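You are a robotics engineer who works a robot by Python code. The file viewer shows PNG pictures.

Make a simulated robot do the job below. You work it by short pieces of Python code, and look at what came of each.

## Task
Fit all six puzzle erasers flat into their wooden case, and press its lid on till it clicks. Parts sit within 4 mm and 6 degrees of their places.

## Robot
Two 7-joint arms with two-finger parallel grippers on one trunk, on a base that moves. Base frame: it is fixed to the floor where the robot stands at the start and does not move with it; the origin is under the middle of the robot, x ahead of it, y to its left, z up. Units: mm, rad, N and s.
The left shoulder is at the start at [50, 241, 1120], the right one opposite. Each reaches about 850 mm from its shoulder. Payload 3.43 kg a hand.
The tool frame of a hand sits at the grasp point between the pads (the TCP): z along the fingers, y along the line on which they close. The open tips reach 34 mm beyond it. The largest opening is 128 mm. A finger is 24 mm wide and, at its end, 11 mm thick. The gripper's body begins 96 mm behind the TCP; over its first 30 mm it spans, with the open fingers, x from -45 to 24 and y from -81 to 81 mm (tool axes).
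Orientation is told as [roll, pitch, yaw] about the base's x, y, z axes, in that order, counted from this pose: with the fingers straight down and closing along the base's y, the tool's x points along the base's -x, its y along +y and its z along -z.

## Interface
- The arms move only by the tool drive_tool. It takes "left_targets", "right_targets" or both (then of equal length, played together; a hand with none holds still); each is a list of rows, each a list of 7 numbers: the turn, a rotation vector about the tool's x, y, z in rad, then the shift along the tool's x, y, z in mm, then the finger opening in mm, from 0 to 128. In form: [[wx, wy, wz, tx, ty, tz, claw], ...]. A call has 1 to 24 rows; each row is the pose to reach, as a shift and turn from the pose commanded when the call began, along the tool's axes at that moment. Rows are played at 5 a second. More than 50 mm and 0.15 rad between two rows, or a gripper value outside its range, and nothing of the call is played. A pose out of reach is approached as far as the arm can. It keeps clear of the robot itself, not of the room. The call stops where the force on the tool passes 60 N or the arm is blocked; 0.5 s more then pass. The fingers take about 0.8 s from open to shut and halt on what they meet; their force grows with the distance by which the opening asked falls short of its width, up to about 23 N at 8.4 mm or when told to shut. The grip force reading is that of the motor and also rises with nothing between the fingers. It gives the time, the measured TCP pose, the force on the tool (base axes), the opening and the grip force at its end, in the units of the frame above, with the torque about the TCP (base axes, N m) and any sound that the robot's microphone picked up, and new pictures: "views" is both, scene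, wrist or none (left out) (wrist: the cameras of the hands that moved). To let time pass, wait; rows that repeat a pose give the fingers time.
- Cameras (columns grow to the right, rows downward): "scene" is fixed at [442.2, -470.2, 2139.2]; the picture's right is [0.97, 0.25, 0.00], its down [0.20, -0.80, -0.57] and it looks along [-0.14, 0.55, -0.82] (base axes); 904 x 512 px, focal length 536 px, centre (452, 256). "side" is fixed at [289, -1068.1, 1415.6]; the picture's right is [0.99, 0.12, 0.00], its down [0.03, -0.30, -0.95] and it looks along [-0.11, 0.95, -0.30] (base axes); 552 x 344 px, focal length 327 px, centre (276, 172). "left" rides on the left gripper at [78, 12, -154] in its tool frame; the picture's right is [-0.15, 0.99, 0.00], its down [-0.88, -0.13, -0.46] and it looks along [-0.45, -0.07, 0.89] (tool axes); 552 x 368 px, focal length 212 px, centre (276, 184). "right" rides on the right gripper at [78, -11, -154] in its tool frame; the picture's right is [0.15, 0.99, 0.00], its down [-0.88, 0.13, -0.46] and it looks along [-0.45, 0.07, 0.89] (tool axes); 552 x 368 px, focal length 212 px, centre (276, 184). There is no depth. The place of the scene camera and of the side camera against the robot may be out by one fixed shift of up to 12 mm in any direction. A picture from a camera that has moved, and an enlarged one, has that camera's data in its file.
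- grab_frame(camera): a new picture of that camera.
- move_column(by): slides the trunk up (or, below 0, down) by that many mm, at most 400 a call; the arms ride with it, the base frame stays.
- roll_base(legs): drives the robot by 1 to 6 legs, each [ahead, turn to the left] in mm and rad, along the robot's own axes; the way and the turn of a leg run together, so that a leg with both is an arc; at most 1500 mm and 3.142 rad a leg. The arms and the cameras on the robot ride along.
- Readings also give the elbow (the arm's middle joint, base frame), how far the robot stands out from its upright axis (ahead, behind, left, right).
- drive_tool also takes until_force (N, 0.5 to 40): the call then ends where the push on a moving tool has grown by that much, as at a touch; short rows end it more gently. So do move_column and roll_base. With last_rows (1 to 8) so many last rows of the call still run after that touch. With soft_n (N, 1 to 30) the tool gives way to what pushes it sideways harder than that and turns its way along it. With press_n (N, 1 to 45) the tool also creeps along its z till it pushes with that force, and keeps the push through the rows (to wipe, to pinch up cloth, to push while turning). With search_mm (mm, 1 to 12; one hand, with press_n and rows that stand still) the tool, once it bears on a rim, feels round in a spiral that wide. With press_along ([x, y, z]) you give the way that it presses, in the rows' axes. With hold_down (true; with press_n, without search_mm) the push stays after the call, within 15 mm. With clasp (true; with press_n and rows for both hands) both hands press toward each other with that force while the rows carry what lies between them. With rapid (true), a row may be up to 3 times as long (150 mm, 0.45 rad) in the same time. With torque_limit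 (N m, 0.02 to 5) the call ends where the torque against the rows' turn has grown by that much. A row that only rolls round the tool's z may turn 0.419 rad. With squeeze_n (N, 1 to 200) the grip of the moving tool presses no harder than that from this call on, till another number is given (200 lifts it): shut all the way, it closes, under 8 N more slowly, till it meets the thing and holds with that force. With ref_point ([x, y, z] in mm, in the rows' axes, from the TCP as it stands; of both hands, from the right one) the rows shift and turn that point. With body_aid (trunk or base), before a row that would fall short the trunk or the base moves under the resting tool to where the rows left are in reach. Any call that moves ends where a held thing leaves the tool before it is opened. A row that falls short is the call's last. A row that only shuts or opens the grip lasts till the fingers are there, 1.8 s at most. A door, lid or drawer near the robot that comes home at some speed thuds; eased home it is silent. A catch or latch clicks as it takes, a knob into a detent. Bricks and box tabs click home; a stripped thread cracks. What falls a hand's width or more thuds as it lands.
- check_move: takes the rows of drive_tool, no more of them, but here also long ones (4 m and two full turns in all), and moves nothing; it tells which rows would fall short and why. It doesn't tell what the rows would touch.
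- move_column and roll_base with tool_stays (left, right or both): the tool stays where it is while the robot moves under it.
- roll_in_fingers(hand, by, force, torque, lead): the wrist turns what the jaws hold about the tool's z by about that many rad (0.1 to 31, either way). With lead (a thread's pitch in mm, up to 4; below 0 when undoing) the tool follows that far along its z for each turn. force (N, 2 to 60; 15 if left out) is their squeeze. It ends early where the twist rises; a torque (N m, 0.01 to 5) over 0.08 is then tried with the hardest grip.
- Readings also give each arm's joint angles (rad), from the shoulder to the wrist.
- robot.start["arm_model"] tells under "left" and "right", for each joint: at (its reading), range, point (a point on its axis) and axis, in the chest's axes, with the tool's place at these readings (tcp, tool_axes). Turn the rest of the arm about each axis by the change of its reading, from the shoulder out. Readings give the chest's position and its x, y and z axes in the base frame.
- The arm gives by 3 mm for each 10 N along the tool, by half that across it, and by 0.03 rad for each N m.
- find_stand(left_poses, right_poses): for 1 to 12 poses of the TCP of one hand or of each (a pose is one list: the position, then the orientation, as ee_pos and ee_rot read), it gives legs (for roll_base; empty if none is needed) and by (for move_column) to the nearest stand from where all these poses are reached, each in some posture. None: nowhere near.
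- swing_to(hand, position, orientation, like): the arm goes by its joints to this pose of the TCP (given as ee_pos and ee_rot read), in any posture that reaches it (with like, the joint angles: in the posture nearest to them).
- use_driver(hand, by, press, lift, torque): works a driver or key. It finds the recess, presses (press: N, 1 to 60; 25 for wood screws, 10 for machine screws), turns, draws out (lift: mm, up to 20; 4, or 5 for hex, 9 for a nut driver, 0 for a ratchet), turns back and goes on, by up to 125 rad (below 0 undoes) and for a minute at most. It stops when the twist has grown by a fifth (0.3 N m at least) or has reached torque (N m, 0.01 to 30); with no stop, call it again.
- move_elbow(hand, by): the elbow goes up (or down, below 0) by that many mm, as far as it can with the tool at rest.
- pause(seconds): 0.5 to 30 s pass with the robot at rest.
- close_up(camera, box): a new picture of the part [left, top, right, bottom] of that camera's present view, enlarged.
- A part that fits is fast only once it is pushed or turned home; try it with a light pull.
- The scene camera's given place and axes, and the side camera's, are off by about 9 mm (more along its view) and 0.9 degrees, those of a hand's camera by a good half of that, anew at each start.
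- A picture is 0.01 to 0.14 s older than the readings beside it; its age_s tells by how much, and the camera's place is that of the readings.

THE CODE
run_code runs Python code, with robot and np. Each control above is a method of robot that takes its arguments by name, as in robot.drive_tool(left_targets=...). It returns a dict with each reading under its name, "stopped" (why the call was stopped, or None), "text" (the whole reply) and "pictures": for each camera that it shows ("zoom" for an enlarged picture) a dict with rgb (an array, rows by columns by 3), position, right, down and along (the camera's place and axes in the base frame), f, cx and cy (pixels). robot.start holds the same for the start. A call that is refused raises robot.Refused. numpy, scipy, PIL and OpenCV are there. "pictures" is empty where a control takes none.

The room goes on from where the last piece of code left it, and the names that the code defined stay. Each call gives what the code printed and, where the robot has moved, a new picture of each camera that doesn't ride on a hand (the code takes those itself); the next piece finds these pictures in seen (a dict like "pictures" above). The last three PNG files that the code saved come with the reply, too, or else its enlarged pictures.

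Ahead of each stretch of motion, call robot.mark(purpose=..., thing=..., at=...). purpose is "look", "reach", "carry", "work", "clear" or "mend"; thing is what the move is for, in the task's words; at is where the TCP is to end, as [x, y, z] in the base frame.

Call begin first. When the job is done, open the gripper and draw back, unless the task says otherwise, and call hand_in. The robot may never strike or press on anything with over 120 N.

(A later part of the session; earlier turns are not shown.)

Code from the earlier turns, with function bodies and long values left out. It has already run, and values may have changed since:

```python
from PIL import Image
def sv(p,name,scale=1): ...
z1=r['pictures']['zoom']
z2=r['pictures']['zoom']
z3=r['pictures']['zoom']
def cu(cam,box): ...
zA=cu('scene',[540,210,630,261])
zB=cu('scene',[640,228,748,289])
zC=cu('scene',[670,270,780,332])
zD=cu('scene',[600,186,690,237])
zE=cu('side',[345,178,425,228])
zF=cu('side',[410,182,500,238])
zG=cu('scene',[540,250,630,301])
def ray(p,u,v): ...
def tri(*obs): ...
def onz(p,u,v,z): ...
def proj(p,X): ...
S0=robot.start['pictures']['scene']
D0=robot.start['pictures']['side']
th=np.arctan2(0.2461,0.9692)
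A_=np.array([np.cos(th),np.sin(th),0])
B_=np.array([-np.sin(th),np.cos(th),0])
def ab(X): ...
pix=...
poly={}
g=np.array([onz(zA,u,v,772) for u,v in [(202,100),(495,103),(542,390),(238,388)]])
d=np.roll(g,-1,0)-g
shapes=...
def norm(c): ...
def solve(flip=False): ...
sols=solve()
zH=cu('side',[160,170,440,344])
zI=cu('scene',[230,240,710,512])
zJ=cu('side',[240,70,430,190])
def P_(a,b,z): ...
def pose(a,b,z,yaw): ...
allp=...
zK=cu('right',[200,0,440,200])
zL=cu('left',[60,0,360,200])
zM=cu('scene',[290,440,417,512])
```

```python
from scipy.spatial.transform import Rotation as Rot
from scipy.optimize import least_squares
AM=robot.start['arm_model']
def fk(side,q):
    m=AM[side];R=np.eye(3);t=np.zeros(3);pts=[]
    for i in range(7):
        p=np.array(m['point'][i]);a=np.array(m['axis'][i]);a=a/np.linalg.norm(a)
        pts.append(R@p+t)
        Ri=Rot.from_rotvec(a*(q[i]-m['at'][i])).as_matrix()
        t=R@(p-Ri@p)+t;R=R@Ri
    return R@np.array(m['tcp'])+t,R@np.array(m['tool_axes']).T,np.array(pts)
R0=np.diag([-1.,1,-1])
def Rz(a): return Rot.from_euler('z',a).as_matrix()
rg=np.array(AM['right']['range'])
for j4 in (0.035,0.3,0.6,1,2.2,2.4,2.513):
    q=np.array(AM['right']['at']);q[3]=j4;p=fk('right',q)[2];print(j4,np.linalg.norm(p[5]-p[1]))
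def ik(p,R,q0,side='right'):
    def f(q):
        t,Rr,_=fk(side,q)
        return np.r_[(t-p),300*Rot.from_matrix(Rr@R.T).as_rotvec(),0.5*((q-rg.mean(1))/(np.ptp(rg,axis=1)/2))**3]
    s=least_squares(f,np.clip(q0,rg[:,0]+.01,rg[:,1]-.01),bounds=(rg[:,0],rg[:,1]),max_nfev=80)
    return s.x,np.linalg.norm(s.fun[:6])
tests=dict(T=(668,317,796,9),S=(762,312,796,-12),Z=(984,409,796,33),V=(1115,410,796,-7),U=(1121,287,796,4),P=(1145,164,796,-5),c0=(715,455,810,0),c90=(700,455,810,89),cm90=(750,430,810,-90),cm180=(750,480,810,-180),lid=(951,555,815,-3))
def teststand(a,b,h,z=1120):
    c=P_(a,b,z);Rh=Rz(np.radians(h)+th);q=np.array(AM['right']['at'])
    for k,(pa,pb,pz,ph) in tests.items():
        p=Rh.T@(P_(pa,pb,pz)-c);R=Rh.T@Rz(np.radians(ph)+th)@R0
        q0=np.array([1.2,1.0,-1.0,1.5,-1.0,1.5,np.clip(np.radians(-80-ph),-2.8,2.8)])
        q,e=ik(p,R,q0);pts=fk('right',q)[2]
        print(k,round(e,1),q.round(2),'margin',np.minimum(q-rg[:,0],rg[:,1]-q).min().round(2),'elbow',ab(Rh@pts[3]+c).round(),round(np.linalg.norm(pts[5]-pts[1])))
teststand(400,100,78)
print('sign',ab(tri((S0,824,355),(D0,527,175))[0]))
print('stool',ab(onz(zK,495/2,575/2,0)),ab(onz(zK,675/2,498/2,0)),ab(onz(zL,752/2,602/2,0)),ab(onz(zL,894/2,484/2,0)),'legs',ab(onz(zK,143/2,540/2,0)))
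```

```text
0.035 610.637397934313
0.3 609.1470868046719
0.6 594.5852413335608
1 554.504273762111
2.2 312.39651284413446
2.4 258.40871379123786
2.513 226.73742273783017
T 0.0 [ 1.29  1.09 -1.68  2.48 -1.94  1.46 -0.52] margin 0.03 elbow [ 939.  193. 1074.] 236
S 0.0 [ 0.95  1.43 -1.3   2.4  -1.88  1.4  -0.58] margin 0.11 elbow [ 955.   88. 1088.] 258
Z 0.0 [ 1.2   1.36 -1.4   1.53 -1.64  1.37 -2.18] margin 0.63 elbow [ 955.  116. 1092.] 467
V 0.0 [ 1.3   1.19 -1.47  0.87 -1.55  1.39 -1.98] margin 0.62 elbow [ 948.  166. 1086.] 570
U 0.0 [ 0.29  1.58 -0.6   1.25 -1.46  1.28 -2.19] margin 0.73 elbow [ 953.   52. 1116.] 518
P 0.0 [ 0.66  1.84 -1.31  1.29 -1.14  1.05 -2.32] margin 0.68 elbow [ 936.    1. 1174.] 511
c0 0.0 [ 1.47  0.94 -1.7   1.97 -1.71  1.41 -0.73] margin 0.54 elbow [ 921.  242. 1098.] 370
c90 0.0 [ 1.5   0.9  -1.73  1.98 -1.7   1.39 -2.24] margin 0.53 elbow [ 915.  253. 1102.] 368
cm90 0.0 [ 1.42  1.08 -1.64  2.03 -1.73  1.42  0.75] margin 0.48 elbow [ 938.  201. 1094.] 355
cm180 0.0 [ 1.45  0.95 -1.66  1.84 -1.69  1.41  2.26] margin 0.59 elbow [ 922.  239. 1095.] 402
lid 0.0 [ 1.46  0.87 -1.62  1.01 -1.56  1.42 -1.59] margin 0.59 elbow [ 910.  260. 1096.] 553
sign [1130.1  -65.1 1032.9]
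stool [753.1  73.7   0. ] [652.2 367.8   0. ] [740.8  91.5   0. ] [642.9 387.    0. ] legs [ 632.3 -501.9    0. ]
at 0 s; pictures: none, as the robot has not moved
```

```python
tgt=P_(403,75,0);h=np.radians(78)+th
Rr=tgt[1]/(1-np.cos(h));d=tgt[0]-Rr*np.sin(h)
end=tgt+Rz(h)@np.array([371.3,26.3,1097.8])
robot.mark(purpose='reach',thing='yellow puzzle eraser',at=[float(x) for x in end])
r=robot.roll_base(legs=[[float(d),0.0],[float(Rr*h),float(h)]]);print(r['text']);last=r
print(tgt,h,end)
p=robot.grab_frame(camera='right')['pictures']['right']; sv(p,'a.png',2)
```

```text
time_s: 5.5
left_ee_pos: [-32.6, 449.9, 1112.2]
left_ee_rot: [-0.001, 0.0, 1.588]
left_ft_force: [-0.6, 0.3, 0.4]
left_torque: [-0.01, 0.01, 0.01]
left_opening: 128.1
left_grasp_force: 0.0
left_joint angles: [0.36, 2.236, 0.003, 1.974, 2.311, -1.67, 0.319]
left_elbow: [-107.6, 160.2, 1305.3]
right_ee_pos: [345.3, 539.4, 1098.3]
right_ee_rot: [0.001, -0.001, 1.588]
right_ft_force: [0.2, 0.7, 0.0]
right_torque: [0.0, 0.01, -0.03]
right_opening: 128.0
right_grasp_force: 0.2
right_joint angles: [1.93, 0.108, -1.292, 1.522, -1.211, 1.887, -1.62]
right_elbow: [627.7, 511.8, 1233.0]
trunk travel left (down, up): [-291.0, 110.0]
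robot x, y, heading: [374.3, 168.3, 1.586]
stands out: [417.0, 280.0, 556.0, 316.0]
chest position: [377.9, 169.1, 1119.1]
chest axes: [[-0.0173, 0.9999, -0.0001], [-0.9999, -0.0173, 0.0002], [0.0002, 0.0001, 1.0]]
cut short: leg 2
[372.146 171.876   0.   ] 1.6100221883425379 [ 331.306  541.859 1097.8  ]
at 6 s; pictures: scene, side, a.png
```

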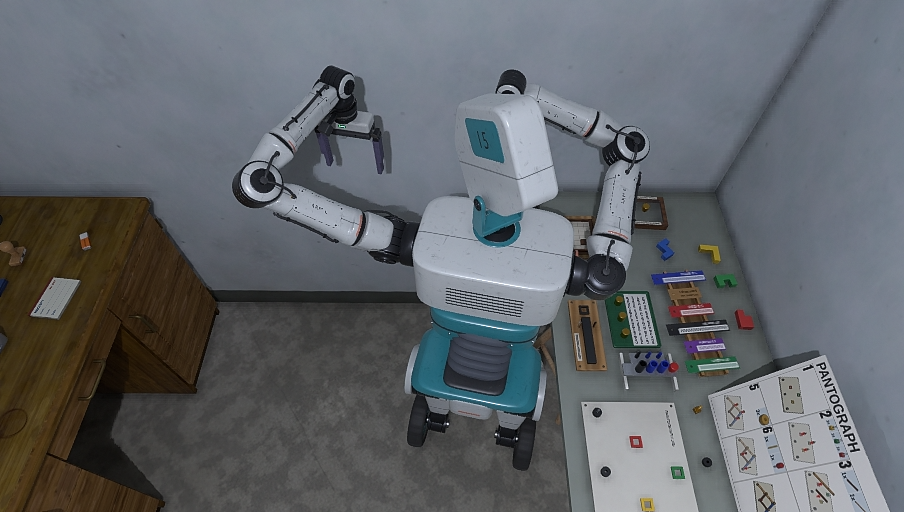

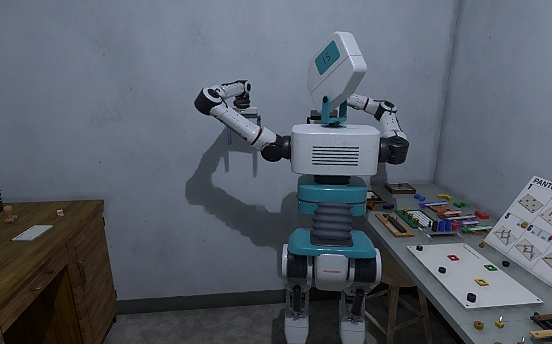

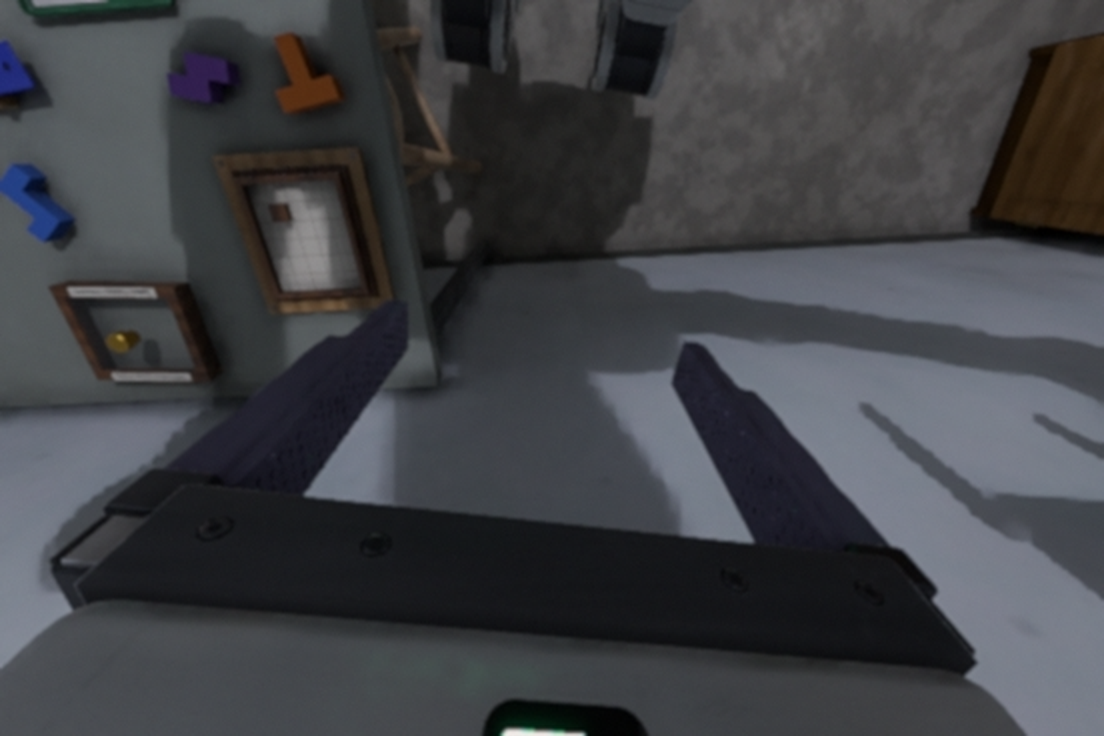

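```python
print(last['stopped'],[k for k in last.keys()])
def tcp(r):
    return np.array(r['right_ee_pos'],float), Rot.from_euler('xyz',r['right_ee_rot']).as_matrix()@R0
def full():
    r=robot.grab_frame(camera='right');p=r['pictures']['right'];p['tcp']=tcp(last);return p
def zbox(u,v,w):
    hh=w*368/552
    l=int(round(np.clip(u-w/2,0,552-w)));t=int(round(np.clip(v-hh/2,0,368-hh)))
    p=cu('right',[l,t,l+int(w),t+int(round(hh))]);p['tcp']=tcp(last);return p
def zat(X,w):
    f=full();u,v=proj(f,X)[0];return zbox(u,v,w)
rr=robot.grab_frame(camera='right');print(rr.keys(),rr['text'])
f0=full();print({k:v for k,v in f0.items() if k!='rgb'})
t,R=tcp(last);print(R.T@(f0['position']-t),R.T@f0['right'],R.T@f0['down'],R.T@f0['along'])
v0=zbox(153,115,138);sv(v0,'a.png',2);print({k:v for k,v in v0.items() if k!='rgb'})
v0l=zbox(68,166,96);v0t=zbox(128,40,96);v0z=zbox(30,100,96)
fa=zbox(190,175,93);fb=zbox(355,190,93)
Image.fromarray(np.hstack([fa['rgb'],fb['rgb']])).save('b.png')
zI2=cu('scene',[230,240,710,512]);Image.fromarray(np.hstack([zI['rgb'][:,450:],zI2['rgb'][:,450:]])).save('c.png')
```

```text
None ['stopped', 'text', 'time_s', 'left_ee_pos', 'left_ee_rot', 'left_ft_force', 'left_torque', 'left_opening', 'left_grasp_force', 'left_joint angles', 'left_elbow', 'right_ee_pos', 'right_ee_rot', 'right_ft_force', 'right_torque', 'right_opening', 'right_grasp_force', 'right_joint angles', 'right_elbow', 'trunk travel left (down, up)', 'robot x, y, heading', 'stands out', 'chest position', 'chest axes', 'cut short', 'pictures']
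dict_keys(['stopped', 'text', 'taken', 'pictures']) taken
{'position': array([ 359. ,  462.5, 1252.6]), 'right': array([-0.987, -0.164,  0.002]), 'down': array([-0.145,  0.879,  0.455]), 'along': array([-0.076,  0.449, -0.89 ]), 'f': 212.3, 'cx': 276.0, 'cy': 184.0, 'age_s': 0.088, 'tcp': (array([ 345.3,  539.4, 1098.3]), array([[ 0.017, -1.   , -0.001],
       [-1.   , -0.017,  0.001],
       [-0.001,  0.001, -1.   ]]))}
[  76.97   -12.221 -154.389] [ 0.147  0.989 -0.001] [-0.881  0.13  -0.454] [-0.449  0.068  0.891]
{'position': array([ 359. ,  462.5, 1252.6]), 'right': array([-0.987, -0.164,  0.002]), 'down': array([-0.145,  0.879,  0.455]), 'along': array([-0.076,  0.449, -0.89 ]), 'f': 849.0, 'cx': 768.0, 'cy': 460.0, 'age_s': 0.088, 'tcp': (array([ 345.3,  539.4, 1098.3]), array([[ 0.017, -1.   , -0.001],
       [-1.   , -0.017,  0.001],
       [-0.001,  0.001, -1.   ]]))}
at 6 s; pictures: a.png, b.png, c.png
```

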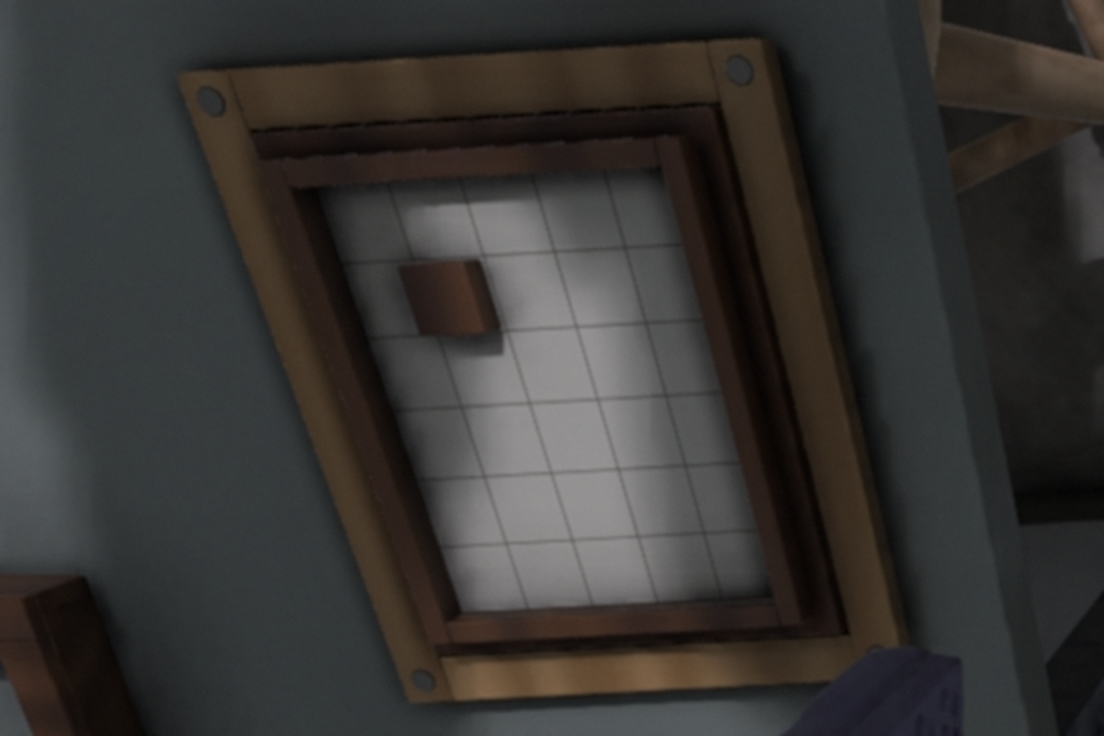

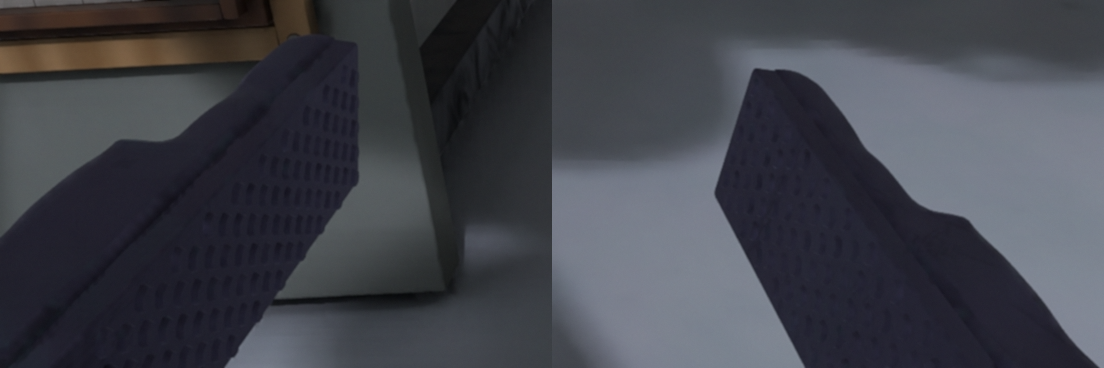

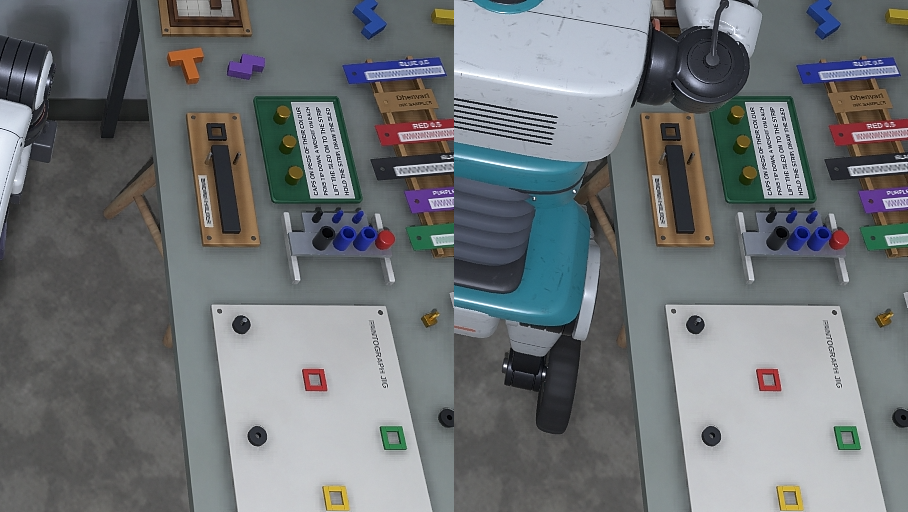

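```python
t,R=tcp(robot.start);print(R.T@(zK['position']-t))
def camR(p):
    M=np.stack([p['right'],p['down'],p['along']],1).astype(float);U,_,Vt=np.linalg.svd(M);return U@Vt
print(R.T@camR(zK)); t,R=tcp(last); print(R.T@camR(f0)); print(repr(f0['right'].tolist()))
CM={'p':tcp(last)[0].copy(),'R':tcp(last)[1].copy(),'g':128.0}
def Rphi(ph): return Rz(np.radians(ph)+th)@R0
def row(p,R,g):
    return [*map(float,Rot.from_matrix(CM['R'].T@R).as_rotvec()),*map(float,CM['R'].T@(np.array(p)-CM['p'])),float(g)]
def chk(l):
    print(robot.check_move(right_targets=[row(P_(a,b,z),Rphi(ph),60) for a,b,z,ph in l])['text'])
chk([(790,455,920,30),(1115,410,850,-7),(1115,410,796,-7),(1115,410,840,-7),(750,430,840,-90),(750,430,805,-90),(750,430,840,-90),(762,312,840,-12),(762,312,796,-12),(762,312,840,-12),(696,417,840,0),(668,317,840,9),(668,317,796,9),(668,317,840,9),(696,446,840,89),(984,409,840,33),(984,409,796,33),(715,464,840,89),(1121,287,840,4),(1121,287,796,4),(677,492,840,0)])
chk([(790,455,920,30),(677,492,840,0),(1145,164,850,-5),(1145,164,796,-5),(1145,164,850,-5),(950,330,860,-90),(750,480,840,-180),(750,480,810,-180),(750,480,860,-180),(951,555,860,-93),(951,555,815,-93),(715,455,860,0)])
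```

```text
[  75.678  -10.843 -154.122]
[[ 0.147 -0.881 -0.45 ]
 [ 0.989  0.132  0.066]
 [ 0.001 -0.455  0.89 ]]
[[ 0.147 -0.881 -0.449]
 [ 0.989  0.13   0.068]
 [-0.001 -0.454  0.891]]
[-0.9865, -0.1635, 0.0021]
every row is in reach
right hand would fall short: row 7, 8, 9, 10 (row 7: joint 7 at its end (1 is at the shoulder); short by 60.0 mm and 1.134 rad; another posture of the arm reaches the last pose; with body_aid the robot looks for a place from which the rows are in reach)
at 6 s; pictures: scene, side
```

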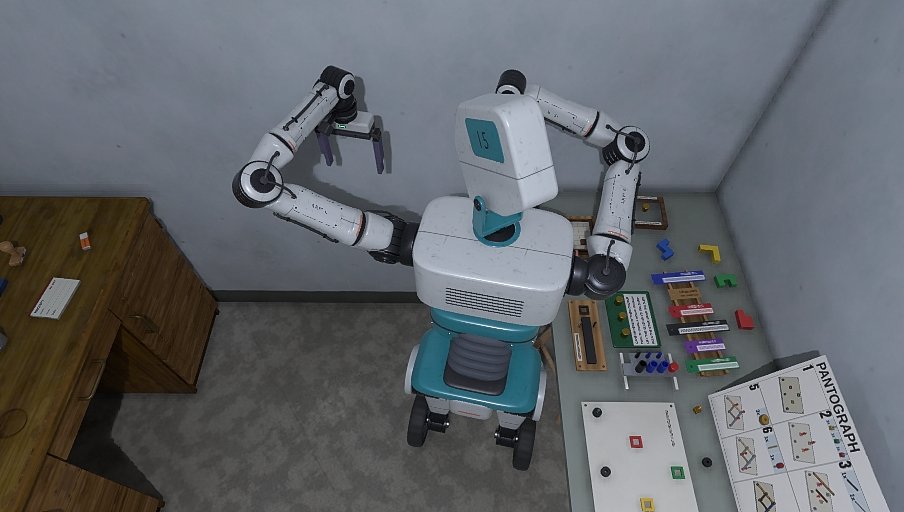

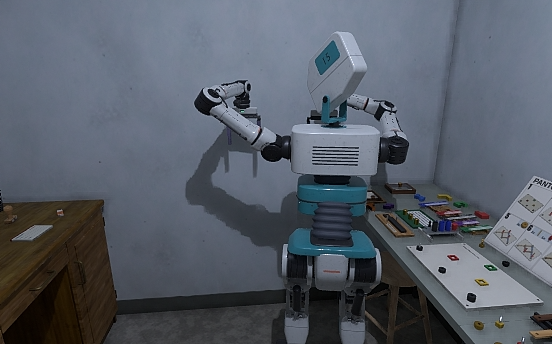

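```python
from scipy.interpolate import PchipInterpolator, CubicSpline
CM['phi']=np.degrees(1.588-th);CM['R']=Rphi(CM['phi']);CM['p']=np.array([345.8,539.4,1098.2])
def row(p,ph,g):
    return [0.,0.,float(-np.radians(ph-CM['phi'])),*map(float,CM['R'].T@(np.array(p)-CM['p'])),float(g)]
def chk(l):
    print(robot.check_move(right_targets=[row(P_(a,b,z),ph,60) for a,b,z,ph in l])['text'])
chk([(790,455,920,30),(677,492,840,0),(1145,164,850,-5),(1145,164,796,-5),(1145,164,850,-5),(950,330,860,-90),(750,480,840,-180),(750,480,810,-180),(750,480,860,-180),(951,555,860,-93),(951,555,815,-93),(715,455,860,0)])
def plan(wps,vmax=42,wmax=0.14,nmin=3,ramp=2.5):
    # wps: list of (pos, phi, g); smooth path through them with eased ends
    W=np.array([np.r_[CM['p'],CM['phi'],CM['g']]]+[np.r_[p,ph,g] for p,ph,g in wps],float)
    def cost(D): return np.maximum(np.linalg.norm(D[:,:3],axis=1)/vmax,np.abs(np.radians(D[:,3]))/wmax)
    u=np.r_[0,np.cumsum(np.sqrt(cost(np.diff(W,axis=0)))+1e-6)]
    f=PchipInterpolator(u,W);uu=np.linspace(0,u[-1],600);D=f(uu)
    s=np.r_[0,np.cumsum(cost(np.diff(D,axis=0))+1e-9)]
    n=nmin
    while True:
        k=np.arange(n)+0.5;w=np.minimum(1,np.minimum(k,n-k)/ramp)
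        if w.sum()>=s[-1]:break
        n+=1
    return f(np.interp(np.cumsum(w)/w.sum()*s[-1],s,uu))
LOG=[]
def play(Q,**kw):
    global last
    for i in range(0,len(Q),24):
        q=Q[i:i+24]
        r=robot.drive_tool(right_targets=[row(x[:3],x[3],np.clip(x[4],0,128)) for x in q],**kw);last=r
        CM['p']=q[-1,:3].copy();CM['phi']=q[-1,3];CM['R']=Rphi(q[-1,3]);CM['g']=q[-1,4]
        if r['stopped']:
            print('STOPPED',r['stopped']);CM['p']=np.array(r['right_ee_pos'],float);break
    base=set(robot.start.keys())
    print('t',r['time_s'],'cmd',ab(CM['p']),round(CM['phi'],2),'meas',ab(np.array(r['right_ee_pos'])),r['right_ee_rot'][:2],round(np.degrees(r['right_ee_rot'][2]-th),2),'F',r['right_ft_force'],'open',r['right_opening'],'gf',r['right_grasp_force'],'elbow',ab(np.array(r['right_elbow'])).round(),'q',r['right_joint angles'],'chest',r['chest position'],{k:r[k] for k in r if k not in base})
    LOG.append((dict(CM),{k:v for k,v in r.items() if k!='pictures'}))
    return r
def go(wps,vmax=42,wmax=0.14,nmin=3,ramp=2.5,**kw): return play(plan(wps,vmax,wmax,nmin,ramp),**kw)
STOP=[0]
def tag(p): p['tcp']=tcp(last);p['cmd']=(CM['p'].copy(),CM['phi']);p['stop']=len(LOG);p['open']=last['right_opening'];return p
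for p in (f0,v0,v0l,v0t,v0z,fa,fb): tag(p)
def full(): return tag(robot.grab_frame(camera='right')['pictures']['right'])
def zbox(u,v,w):
    w=int(round(w/3))*3;hh=w*2//3
    l=int(round(np.clip(u-w/2,0,552-w)));t=int(round(np.clip(v-hh/2,0,368-hh)))
    return tag(cu('right',[l,t,l+w,t+hh]))
robot.mark(purpose='reach',thing='yellow puzzle eraser',at=[float(x) for x in P_(1115,410,796)])
go([(P_(800,452,925),28,90)])
f1=full();sv(f1,'a.png',2)
v1=zat(P_(715,455,765),180);sv(v1,'b.png',2)
```

```text
every row is in reach
t 8.3 cmd [800. 452. 925.] 28.0 meas [799.1 450.8 924.3] [-0.003, -0.001] 28.04 F [0.1, 0.0, -0.3] open 90.2 gf 0.1 elbow [ 935.  187. 1152.] q [1.765, 0.991, -1.698, 1.773, -1.459, 1.588, -1.515] chest [377.7, 169.2, 1119.1] {"right joints allow a turn about the tool's z of": [4.538, -1.396]}
at 8 s; pictures: scene, side, a.png, b.png
```

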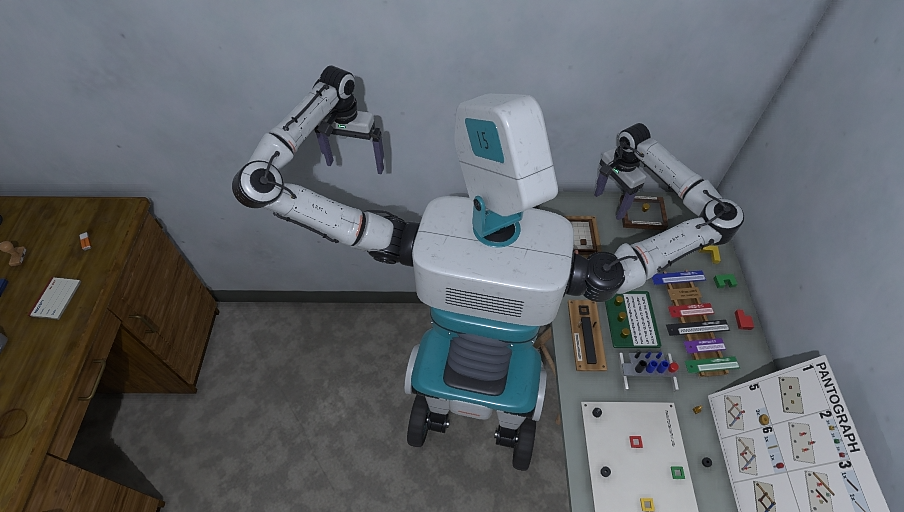

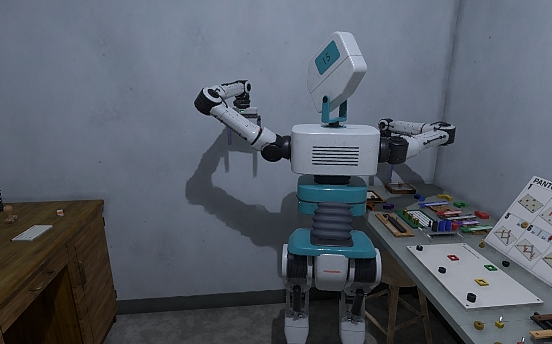

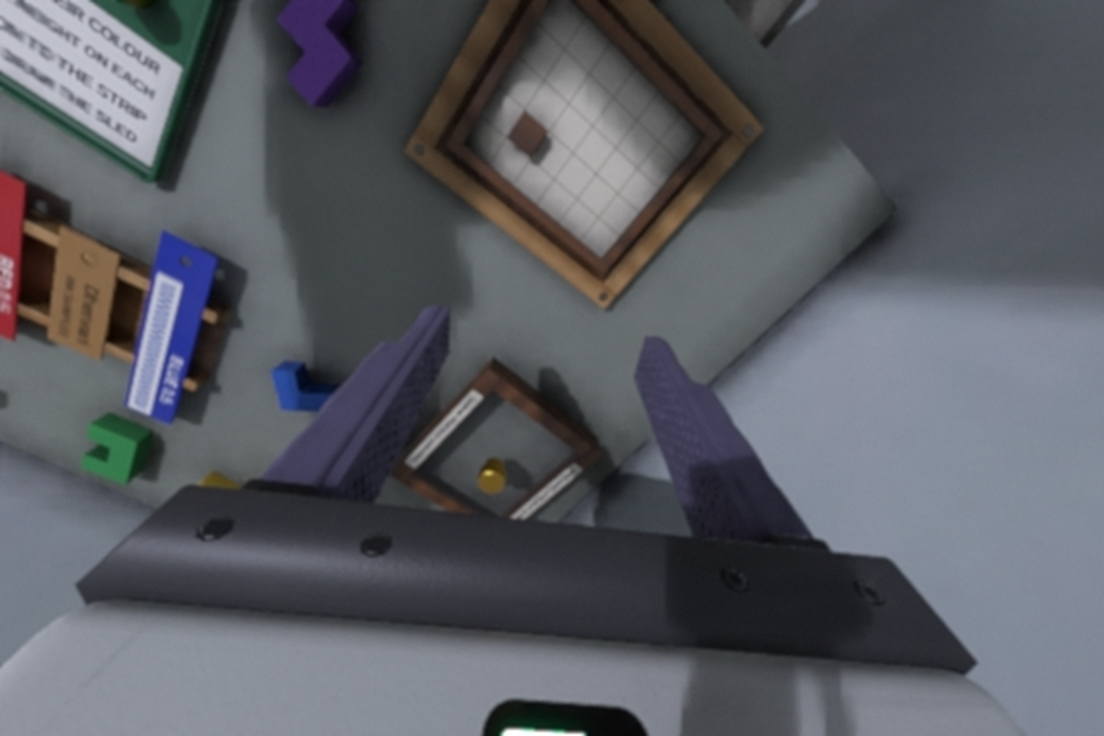

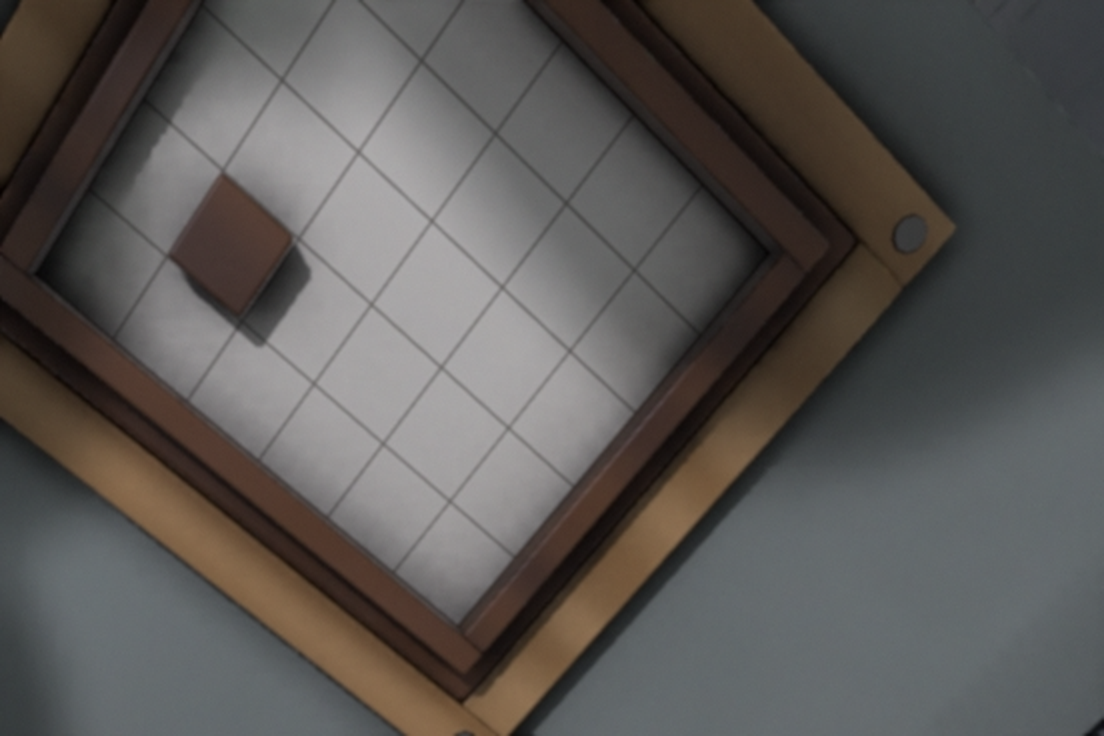

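```python
import time, cv2
F0=212.26;ZS=552/93
def mosaic(l,t,r_,b):
    l=max(0,int(l));t=max(0,int(t));r_=min(552,int(np.ceil(r_)));b=min(368,int(np.ceil(b)))
    if r_-l<93: l=min(l,552-93);r_=l+93
    if b-t<62: t=min(t,368-62);b=t+62
    nx=int(np.ceil((r_-l-93)/83))+1;ny=int(np.ceil((b-t-62)/54))+1
    W,H=(r_-l)*6,(b-t)*6
    acc=np.zeros((H,W,3),np.float32);wt=np.zeros((H,W),np.float32)
    yy,xx=np.mgrid[:368,:552];w=(np.minimum(np.minimum(xx+1,552-xx),50)*np.minimum(np.minimum(yy+1,368-yy),50)).astype(np.float32)
    for x in np.round(np.linspace(l,r_-93,nx)).astype(int):
        for y in np.round(np.linspace(t,b-62,ny)).astype(int):
            p=cu('right',[int(x),int(y),int(x)+93,int(y)+62]);s=6/ZS
            M=np.array([[s,0,(x-l)*6+0.5*s-0.5],[0,s,(y-t)*6+0.5*s-0.5]])
            ww=cv2.warpAffine(w,M,(W,H))
            acc+=cv2.warpAffine(p['rgb'].astype(np.float32),M,(W,H),flags=cv2.INTER_CUBIC,borderMode=cv2.BORDER_REPLICATE)*ww[...,None];wt+=ww
    chk_=(p['f']/ZS,p['cx']/ZS+x,p['cy']/ZS+y)
    p=dict(p);p['rgb']=np.clip(acc/np.maximum(wt,1e-6)[...,None],0,255);p['f']=F0*6;p['cx']=(276-l)*6;p['cy']=(184-t)*6;p['chk']=chk_
    return tag(p)
def svg(p,name,scale=1,gam=0.7):
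    sv({'rgb':255*(np.asarray(p['rgb'])/255.)**gam},name,scale)
t0=time.time()
m1=mosaic(130,0,390,265);print(time.time()-t0,m1['chk'],m1['rgb'].shape);svg(m1,'a.png')
m1b=mosaic(30,170,180,260)
t,R=tcp(last);print(R.T@(m1['position']-t),CM['R'].T@(m1['position']-CM['p']));print(CM['R'].T@camR(m1))
```

```text
8.908884525299072 (212.24891304347824, np.float64(276.00760869565215), np.float64(183.99565217391304)) (1590, 1560, 3)
[  77.246  -11.849 -153.742] [  78.732  -12.092 -153.   ]
[[ 0.148 -0.881 -0.45 ]
 [ 0.989  0.133  0.066]
 [ 0.002 -0.455  0.89 ]]
at 8 s; pictures: a.png
```

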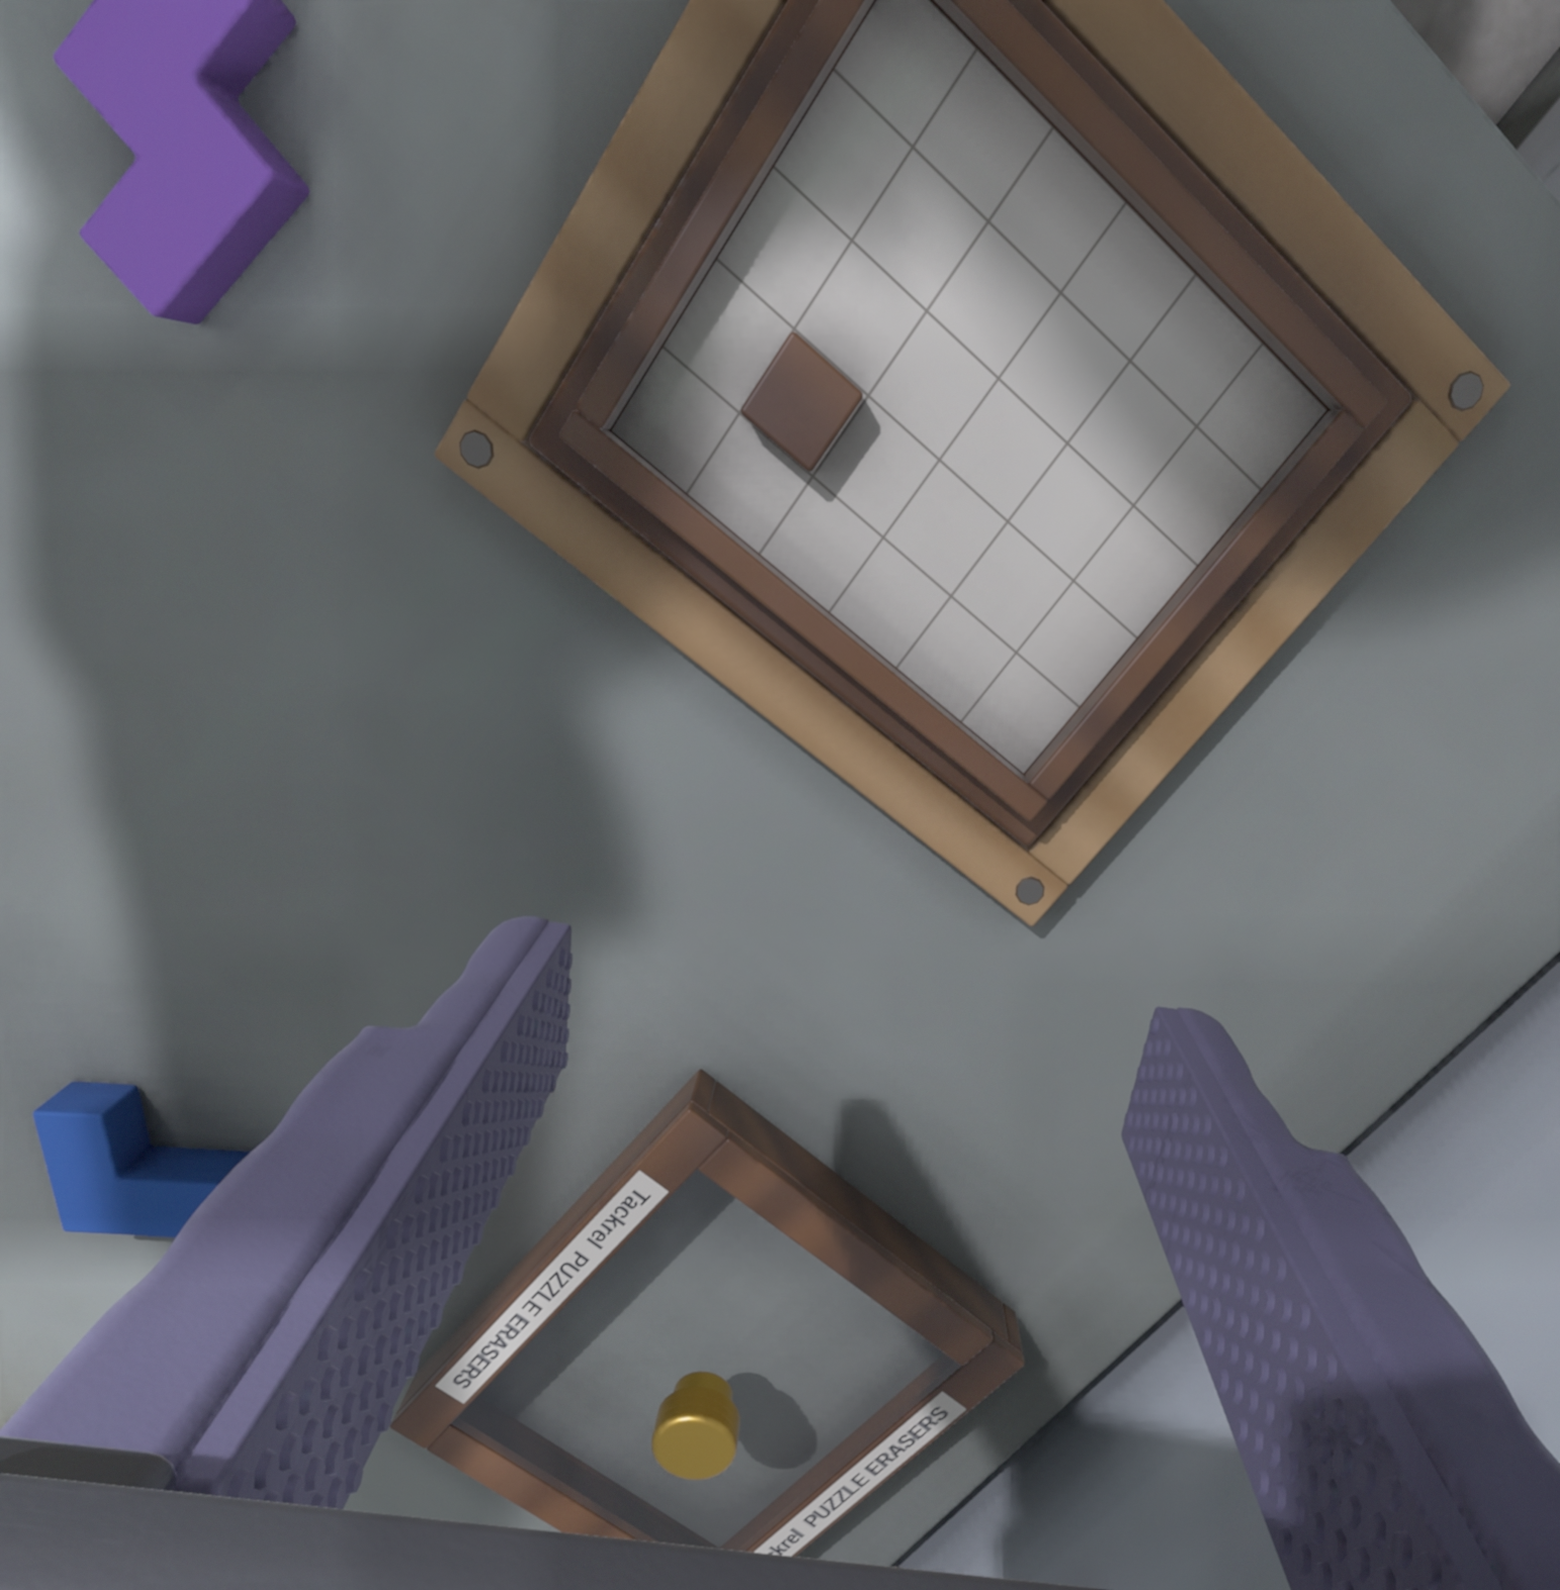

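```python
from scipy import ndimage as ndi
F0=212.25
# nominal hand-eye
RHE=np.mean([tcp(robot.start)[1].T@camR(zK),f0['tcp'][1].T@camR(f0),m1['tcp'][1].T@camR(m1)],0);U_,_,V_=np.linalg.svd(RHE);RHE=U_@V_
PHE=np.array([77.7,-11.4,-154.0])
PAR={};PRI={}
def addp(n,v,s): PAR[n]=np.atleast_1d(np.array(v,float)).copy();PRI[n]=(PAR[n].copy(),np.ones(len(PAR[n]))*np.array(s,float))
addp('he',np.zeros(6),[4,4,4,8,8,8])   # mm, mrad
addp('scene',np.zeros(6),[12,12,12,15,15,15]);addp('side',np.zeros(6),[12,12,12,15,15,15])
for p in (S0,zA,zB,zC,zD,zG,z1,z2): p['fix']='scene'
for p in (D0,zE,zF,z3): p['fix']='side'
TS={}
def rv(w): return cv2.Rodrigues(np.asarray(w,float)*1e-3)[0]
def reg(p):
    k='s%d'%p['stop']
    if k not in TS:
        t,R=p['tcp'];R2=camR(p)@RHE.T;Rm=Rot.from_matrix([R,R2]).mean().as_matrix();t2=p['position']-Rm@PHE
        TS[k]=((t+t2)/2,Rm);addp(k,np.zeros(6),[.7,.7,.7,1.2,1.2,1.2])
    return k
def tool(p,P=None):
    P=P or PAR;k=reg(p);t,R=TS[k];return t+P[k][:3],rv(P[k][3:])@R
def cam(p,P=None):
    P=P or PAR
    if 'fix' in p:
        e=P[p['fix']];return p['position']+e[:3],camR(p)@rv(e[3:])
    t,R=tool(p,P);e=P['he'];return t+R@(PHE+e[:3]),R@RHE@rv(e[3:])
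def pj(p,X,c=None):
    o,R=c or cam(p);Y=(np.atleast_2d(X)-o)@R
    return np.stack([p['cx']+p['f']*Y[:,0]/Y[:,2],p['cy']+p['f']*Y[:,1]/Y[:,2]],-1)
def cor(p):
    o,R=cam(p);q=dict(p);q.update(position=o,right=R[:,0],down=R[:,1],along=R[:,2]);return q
def bp(p,u,v,z): return onz(cor(p),u,v,z)
def frame(q,L):  # q: a,b,z,phi(deg)
    L=np.atleast_2d(np.array(L,float));a=np.radians(q[3])+th;c,s=np.cos(a),np.sin(a)
    return P_(*q[:3])+np.stack([c*L[:,0]-s*L[:,1],s*L[:,0]+c*L[:,1],L[:,2]],1)
addp('case',[715,455,760,-0.6],[50,50,50,10]);addp('pitch',18.8,2);addp('screw',[67.5,77,3],5);addp('rim',[53.5,63,12],5)
addp('lid',[951,555,772,-3],[50,50,50,10]);addp('lidd',[70,60,22,22],5)
addp('fing',[12,0,34],[1,.5,.5])
OBS=[]  # (view, fun, kind, data, sigma, label)
def addpt(p,fun,uv,s,lab=''):
    if 'fix' not in p: reg(p)
    OBS.append((p,fun,'pt',np.array(uv,float).reshape(-1,2),s,lab))
def resid(P,obs):
    out=[];cs={}
    for p,fun,kind,d,s,lab in obs:
        if id(p) not in cs: cs[id(p)]=cam(p,P)
        uv=pj(p,fun(P),cs[id(p)])
        if kind=='pt': out.append((uv-d).ravel()/s)
        else:
            e=uv[1]-uv[0];n=np.array([-e[1],e[0]])/np.linalg.norm(e);out.append((d-uv[0])@n/s)
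    return out
def ba(names=None,obs=None,show=True):
    obs=OBS if obs is None else obs;names=names or list(PAR)
    idx=np.cumsum([0]+[len(PAR[n]) for n in names])
    def un(x):
        P=dict(PAR)
        for i,n in enumerate(names):P[n]=x[idx[i]:idx[i+1]]
        return P
    def f(x):
        P=un(x);r=np.concatenate(resid(P,obs));r=np.sign(r)*np.sqrt(8*(np.sqrt(1+r*r/4)-1))
        return np.r_[r,np.concatenate([(P[n]-PRI[n][0])/PRI[n][1] for n in names])]
    s=least_squares(f,np.concatenate([PAR[n] for n in names]),x_scale='jac',diff_step=None,max_nfev=40)
    PAR.update({n:v.copy() for n,v in un(s.x).items()});sd=np.sqrt(np.diag(np.linalg.inv(s.jac.T@s.jac)))
    if show:
        print('cost',round(2*s.cost,1),'n',len(s.fun)-len(s.x))
        for i,n in enumerate(names):
            if show is True or n in show: print(' ',n,PAR[n].round(2),'+-',sd[idx[i]:idx[i+1]].round(2))
def gridpt(ij): 
    ij=np.array(ij,float).reshape(-1,2)
    return lambda P:frame(P['case'],np.c_[(ij-[2.5,3])*P['pitch'][0],np.zeros(len(ij))])
def sym(obj,dim,sg,zf=None):
    sg=np.array(sg,float).reshape(-1,2)
    return lambda P:frame(P[obj],np.c_[sg*P[dim][:2],np.ones(len(sg))*(P[dim][2] if zf is None else zf(P))])
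def fingpt(p,sx,sy):
    def f(P):
        t,R=tool(p,P);g=P['fing'];return (t+R@np.array([sx*g[0],sy*(p['open']/2+g[1]),g[2]]))[None]
    return f
addpt(zA,gridpt([(1,5),(4,5),(4,1),(1,1)]),[(262,164),(436,166),(469,354),(289,353)],1.5,'g0')
addpt(v0,gridpt([(1,1),(2,2),(1,5),(4,5)]),np.array([(626,247),(577,326),(707,532),(507,543)])/2,1,'g0')
addpt(m1,gridpt([(1,1),(1,5),(4,5),(4,2)]),[(913,147),(1199,427),(1016,652),(811,477)],1.5,'g0')
addpt(zA,sym('case','screw',[(-1,1),(1,1),(-1,-1),(1,-1)]),[(126,73),(540,76),(174,462),(609,466)],1)
addpt(zE,sym('case','screw',[(-1,1),(-1,-1),(1,-1)]),np.array([(82,192),(212,333),(553,318)])/2,1)
addpt(v0,sym('case','screw',[(1,-1),(-1,-1),(1,1)]),np.array([(211,101),(739,70),(423,680)])/2,.7)
addpt(m1,sym('case','screw',[(1,-1),(-1,1),(1,1)]),[(476.5,449),(1465.5,391),(1029.5,891)],1)
addpt(zA,sym('case','rim',[(-1,1),(1,1),(-1,-1),(1,-1)]),[(181,86),(510,88),(219,403),(565,405)],2,'r0')
addpt(zE,sym('case','rim',[(-1,1),(1,1),(-1,-1),(1,-1)]),np.array([(130,178),(383,168),(237,285),(505,274)])/2,1,'r0')
addpt(zD,sym('lid','lidd',[(-1,1),(1,1),(-1,-1),(1,-1)],lambda P:0),[(213,91),(636,114),(248,374),(686,398)],2,'l0')
addpt(zD,sym('lid','lidd',[(-1,-1),(1,-1)],lambda P:-P['lidd'][2]),[(233,418),(663,443)],2,'l0')
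addpt(zE,sym('lid','lidd',[(-1,1),(1,1),(-1,-1),(1,-1)],lambda P:0),np.array([(548,73),(860,69),(645,168),(981,163)])/2,1,'l0')
addpt(zE,sym('lid','lidd',[(-1,-1),(1,-1)],lambda P:-P['lidd'][2]),np.array([(644,221),(975,217)])/2,1,'l0')
addpt(m1,sym('lid','lidd',[(-1,-1),(-1,1)],lambda P:0),[(692,1106),(1025,1360)],3,'l0')
addpt(m1,sym('lid','lidd',[(-1,-1)],lambda P:-P['lidd'][2]),[(701,1069)],3,'l0')
knob=sym('lid','lidd',[(0,0)],lambda P:P['lidd'][3])
addpt(zD,knob,[(465,200)],2,'l0');addpt(zE,knob,[(381.5,34)],1,'l0');addpt(m1,knob,[(694.5,1447)],3,'l0')
for p,sx,sy,uv in [(m1,1,-1,(571,926)),(m1,-1,-1,(566,1062)),(m1,1,1,(1157,1007)),(m1,-1,1,(1122,1134)),(fa,1,-1,(357,43)),(fa,-1,-1,(358,181)),(fb,1,1,(755-552,69)),(fb,-1,1,(715-552,193))]:
    addpt(p,fingpt(p,sx,sy),uv,2,'f')
ba()
for o,r in zip(OBS,resid(PAR,OBS)): print(o[5],(r*o[4]).round(1))
```

```text
cost 44.7 n 118
  he [2.92 0.94 3.65 2.08 5.78 2.22] +- [0.8  0.57 1.3  2.87 2.54 1.61]
  scene [ -0.3   10.43 -13.3   -7.61  10.25  19.61] +- [5.48 5.05 5.99 3.43 3.14 2.3 ]
  side [  6.05 -13.87  -2.72  10.05   2.19   2.03] +- [5.59 6.79 6.33 3.43 3.19 2.98]
  case [716.24 415.88 789.23  -1.8 ] +- [0.81 0.82 2.03 0.13]
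  pitch [18.11] +- [0.08]
  screw [65.15 74.12 -3.01] +- [0.24 0.27 0.36]
  rim [51.58 59.88  8.53] +- [0.31 0.42 0.5 ]
  lid [943.7  503.16 799.91  -5.72] +- [1.54 1.19 2.21 0.23]
  lidd [66.77 57.37 22.55 20.98] +- [0.33 0.38 0.58 0.63]
  fing [11.49  0.35 33.92] +- [0.14 0.37 0.5 ]
  s0 [-0.02 -0.24  0.06 -0.07  0.04 -0.36] +- [0.65 0.63 0.66 1.16 1.16 1.07]
  s1 [-0.    0.27 -0.01  0.16  0.08  0.17] +- [0.66 0.63 0.66 1.17 1.17 1.1 ]
g0 [-0.1 -0.   0.9 -1.  -1.6  1.3 -0.9  1.2]
g0 [-0.2 -0.2 -0.2  0.  -1.2  0.3 -0.3  0.2]
g0 [-0.2 -0.4 -2.2 -0.4 -0.1  1.2  1.2 -0.2]
 [ 0.6  0.3  0.2 -0.3 -0.2  0.4 -0.2 -0.8]
 [ 0.3  0.1  0.2 -0.4  0.1 -0. ]
 [ 0.1 -0.1  0.5 -0.2  0.2  0.1]
 [ 0.   0.1  0.3  0.1  0.  -0.2]
r0 [-0.9  0.6  1.   0.5  1.5 -1.2  0.2 -1.1]
r0 [-0.3 -1.  -0.9 -0.8 -0.1  1.1  0.   1.1]
l0 [ 0.1 -0.1 -1.6  1.   1.5 -0.7  1.2  1.3]
l0 [-2.5 -0.7  0.3  0.2]
l0 [-0.6  0.3 -0.   0.3  2.1 -0.3  0.2 -0.1]
l0 [-0.3 -0.1 -0.3 -0.4]
l0 [-0.3  0.9  0.5  1.1]
l0 [ 1.6 -1.9]
l0 [ 0.1 -0.5]
l0 [0.2 0.2]
l0 [-0.1 -0.2]
f [ 0.6 -0.1]
f [-0.3  0.2]
f [-0.7 -0.4]
f [-0.1  0.6]
f [0.1 1. ]
f [-0.3 -0.5]
f [-0.2 -1. ]
f [ 0.5 -0. ]
at 8 s; pictures: none, as the robot has not moved
```

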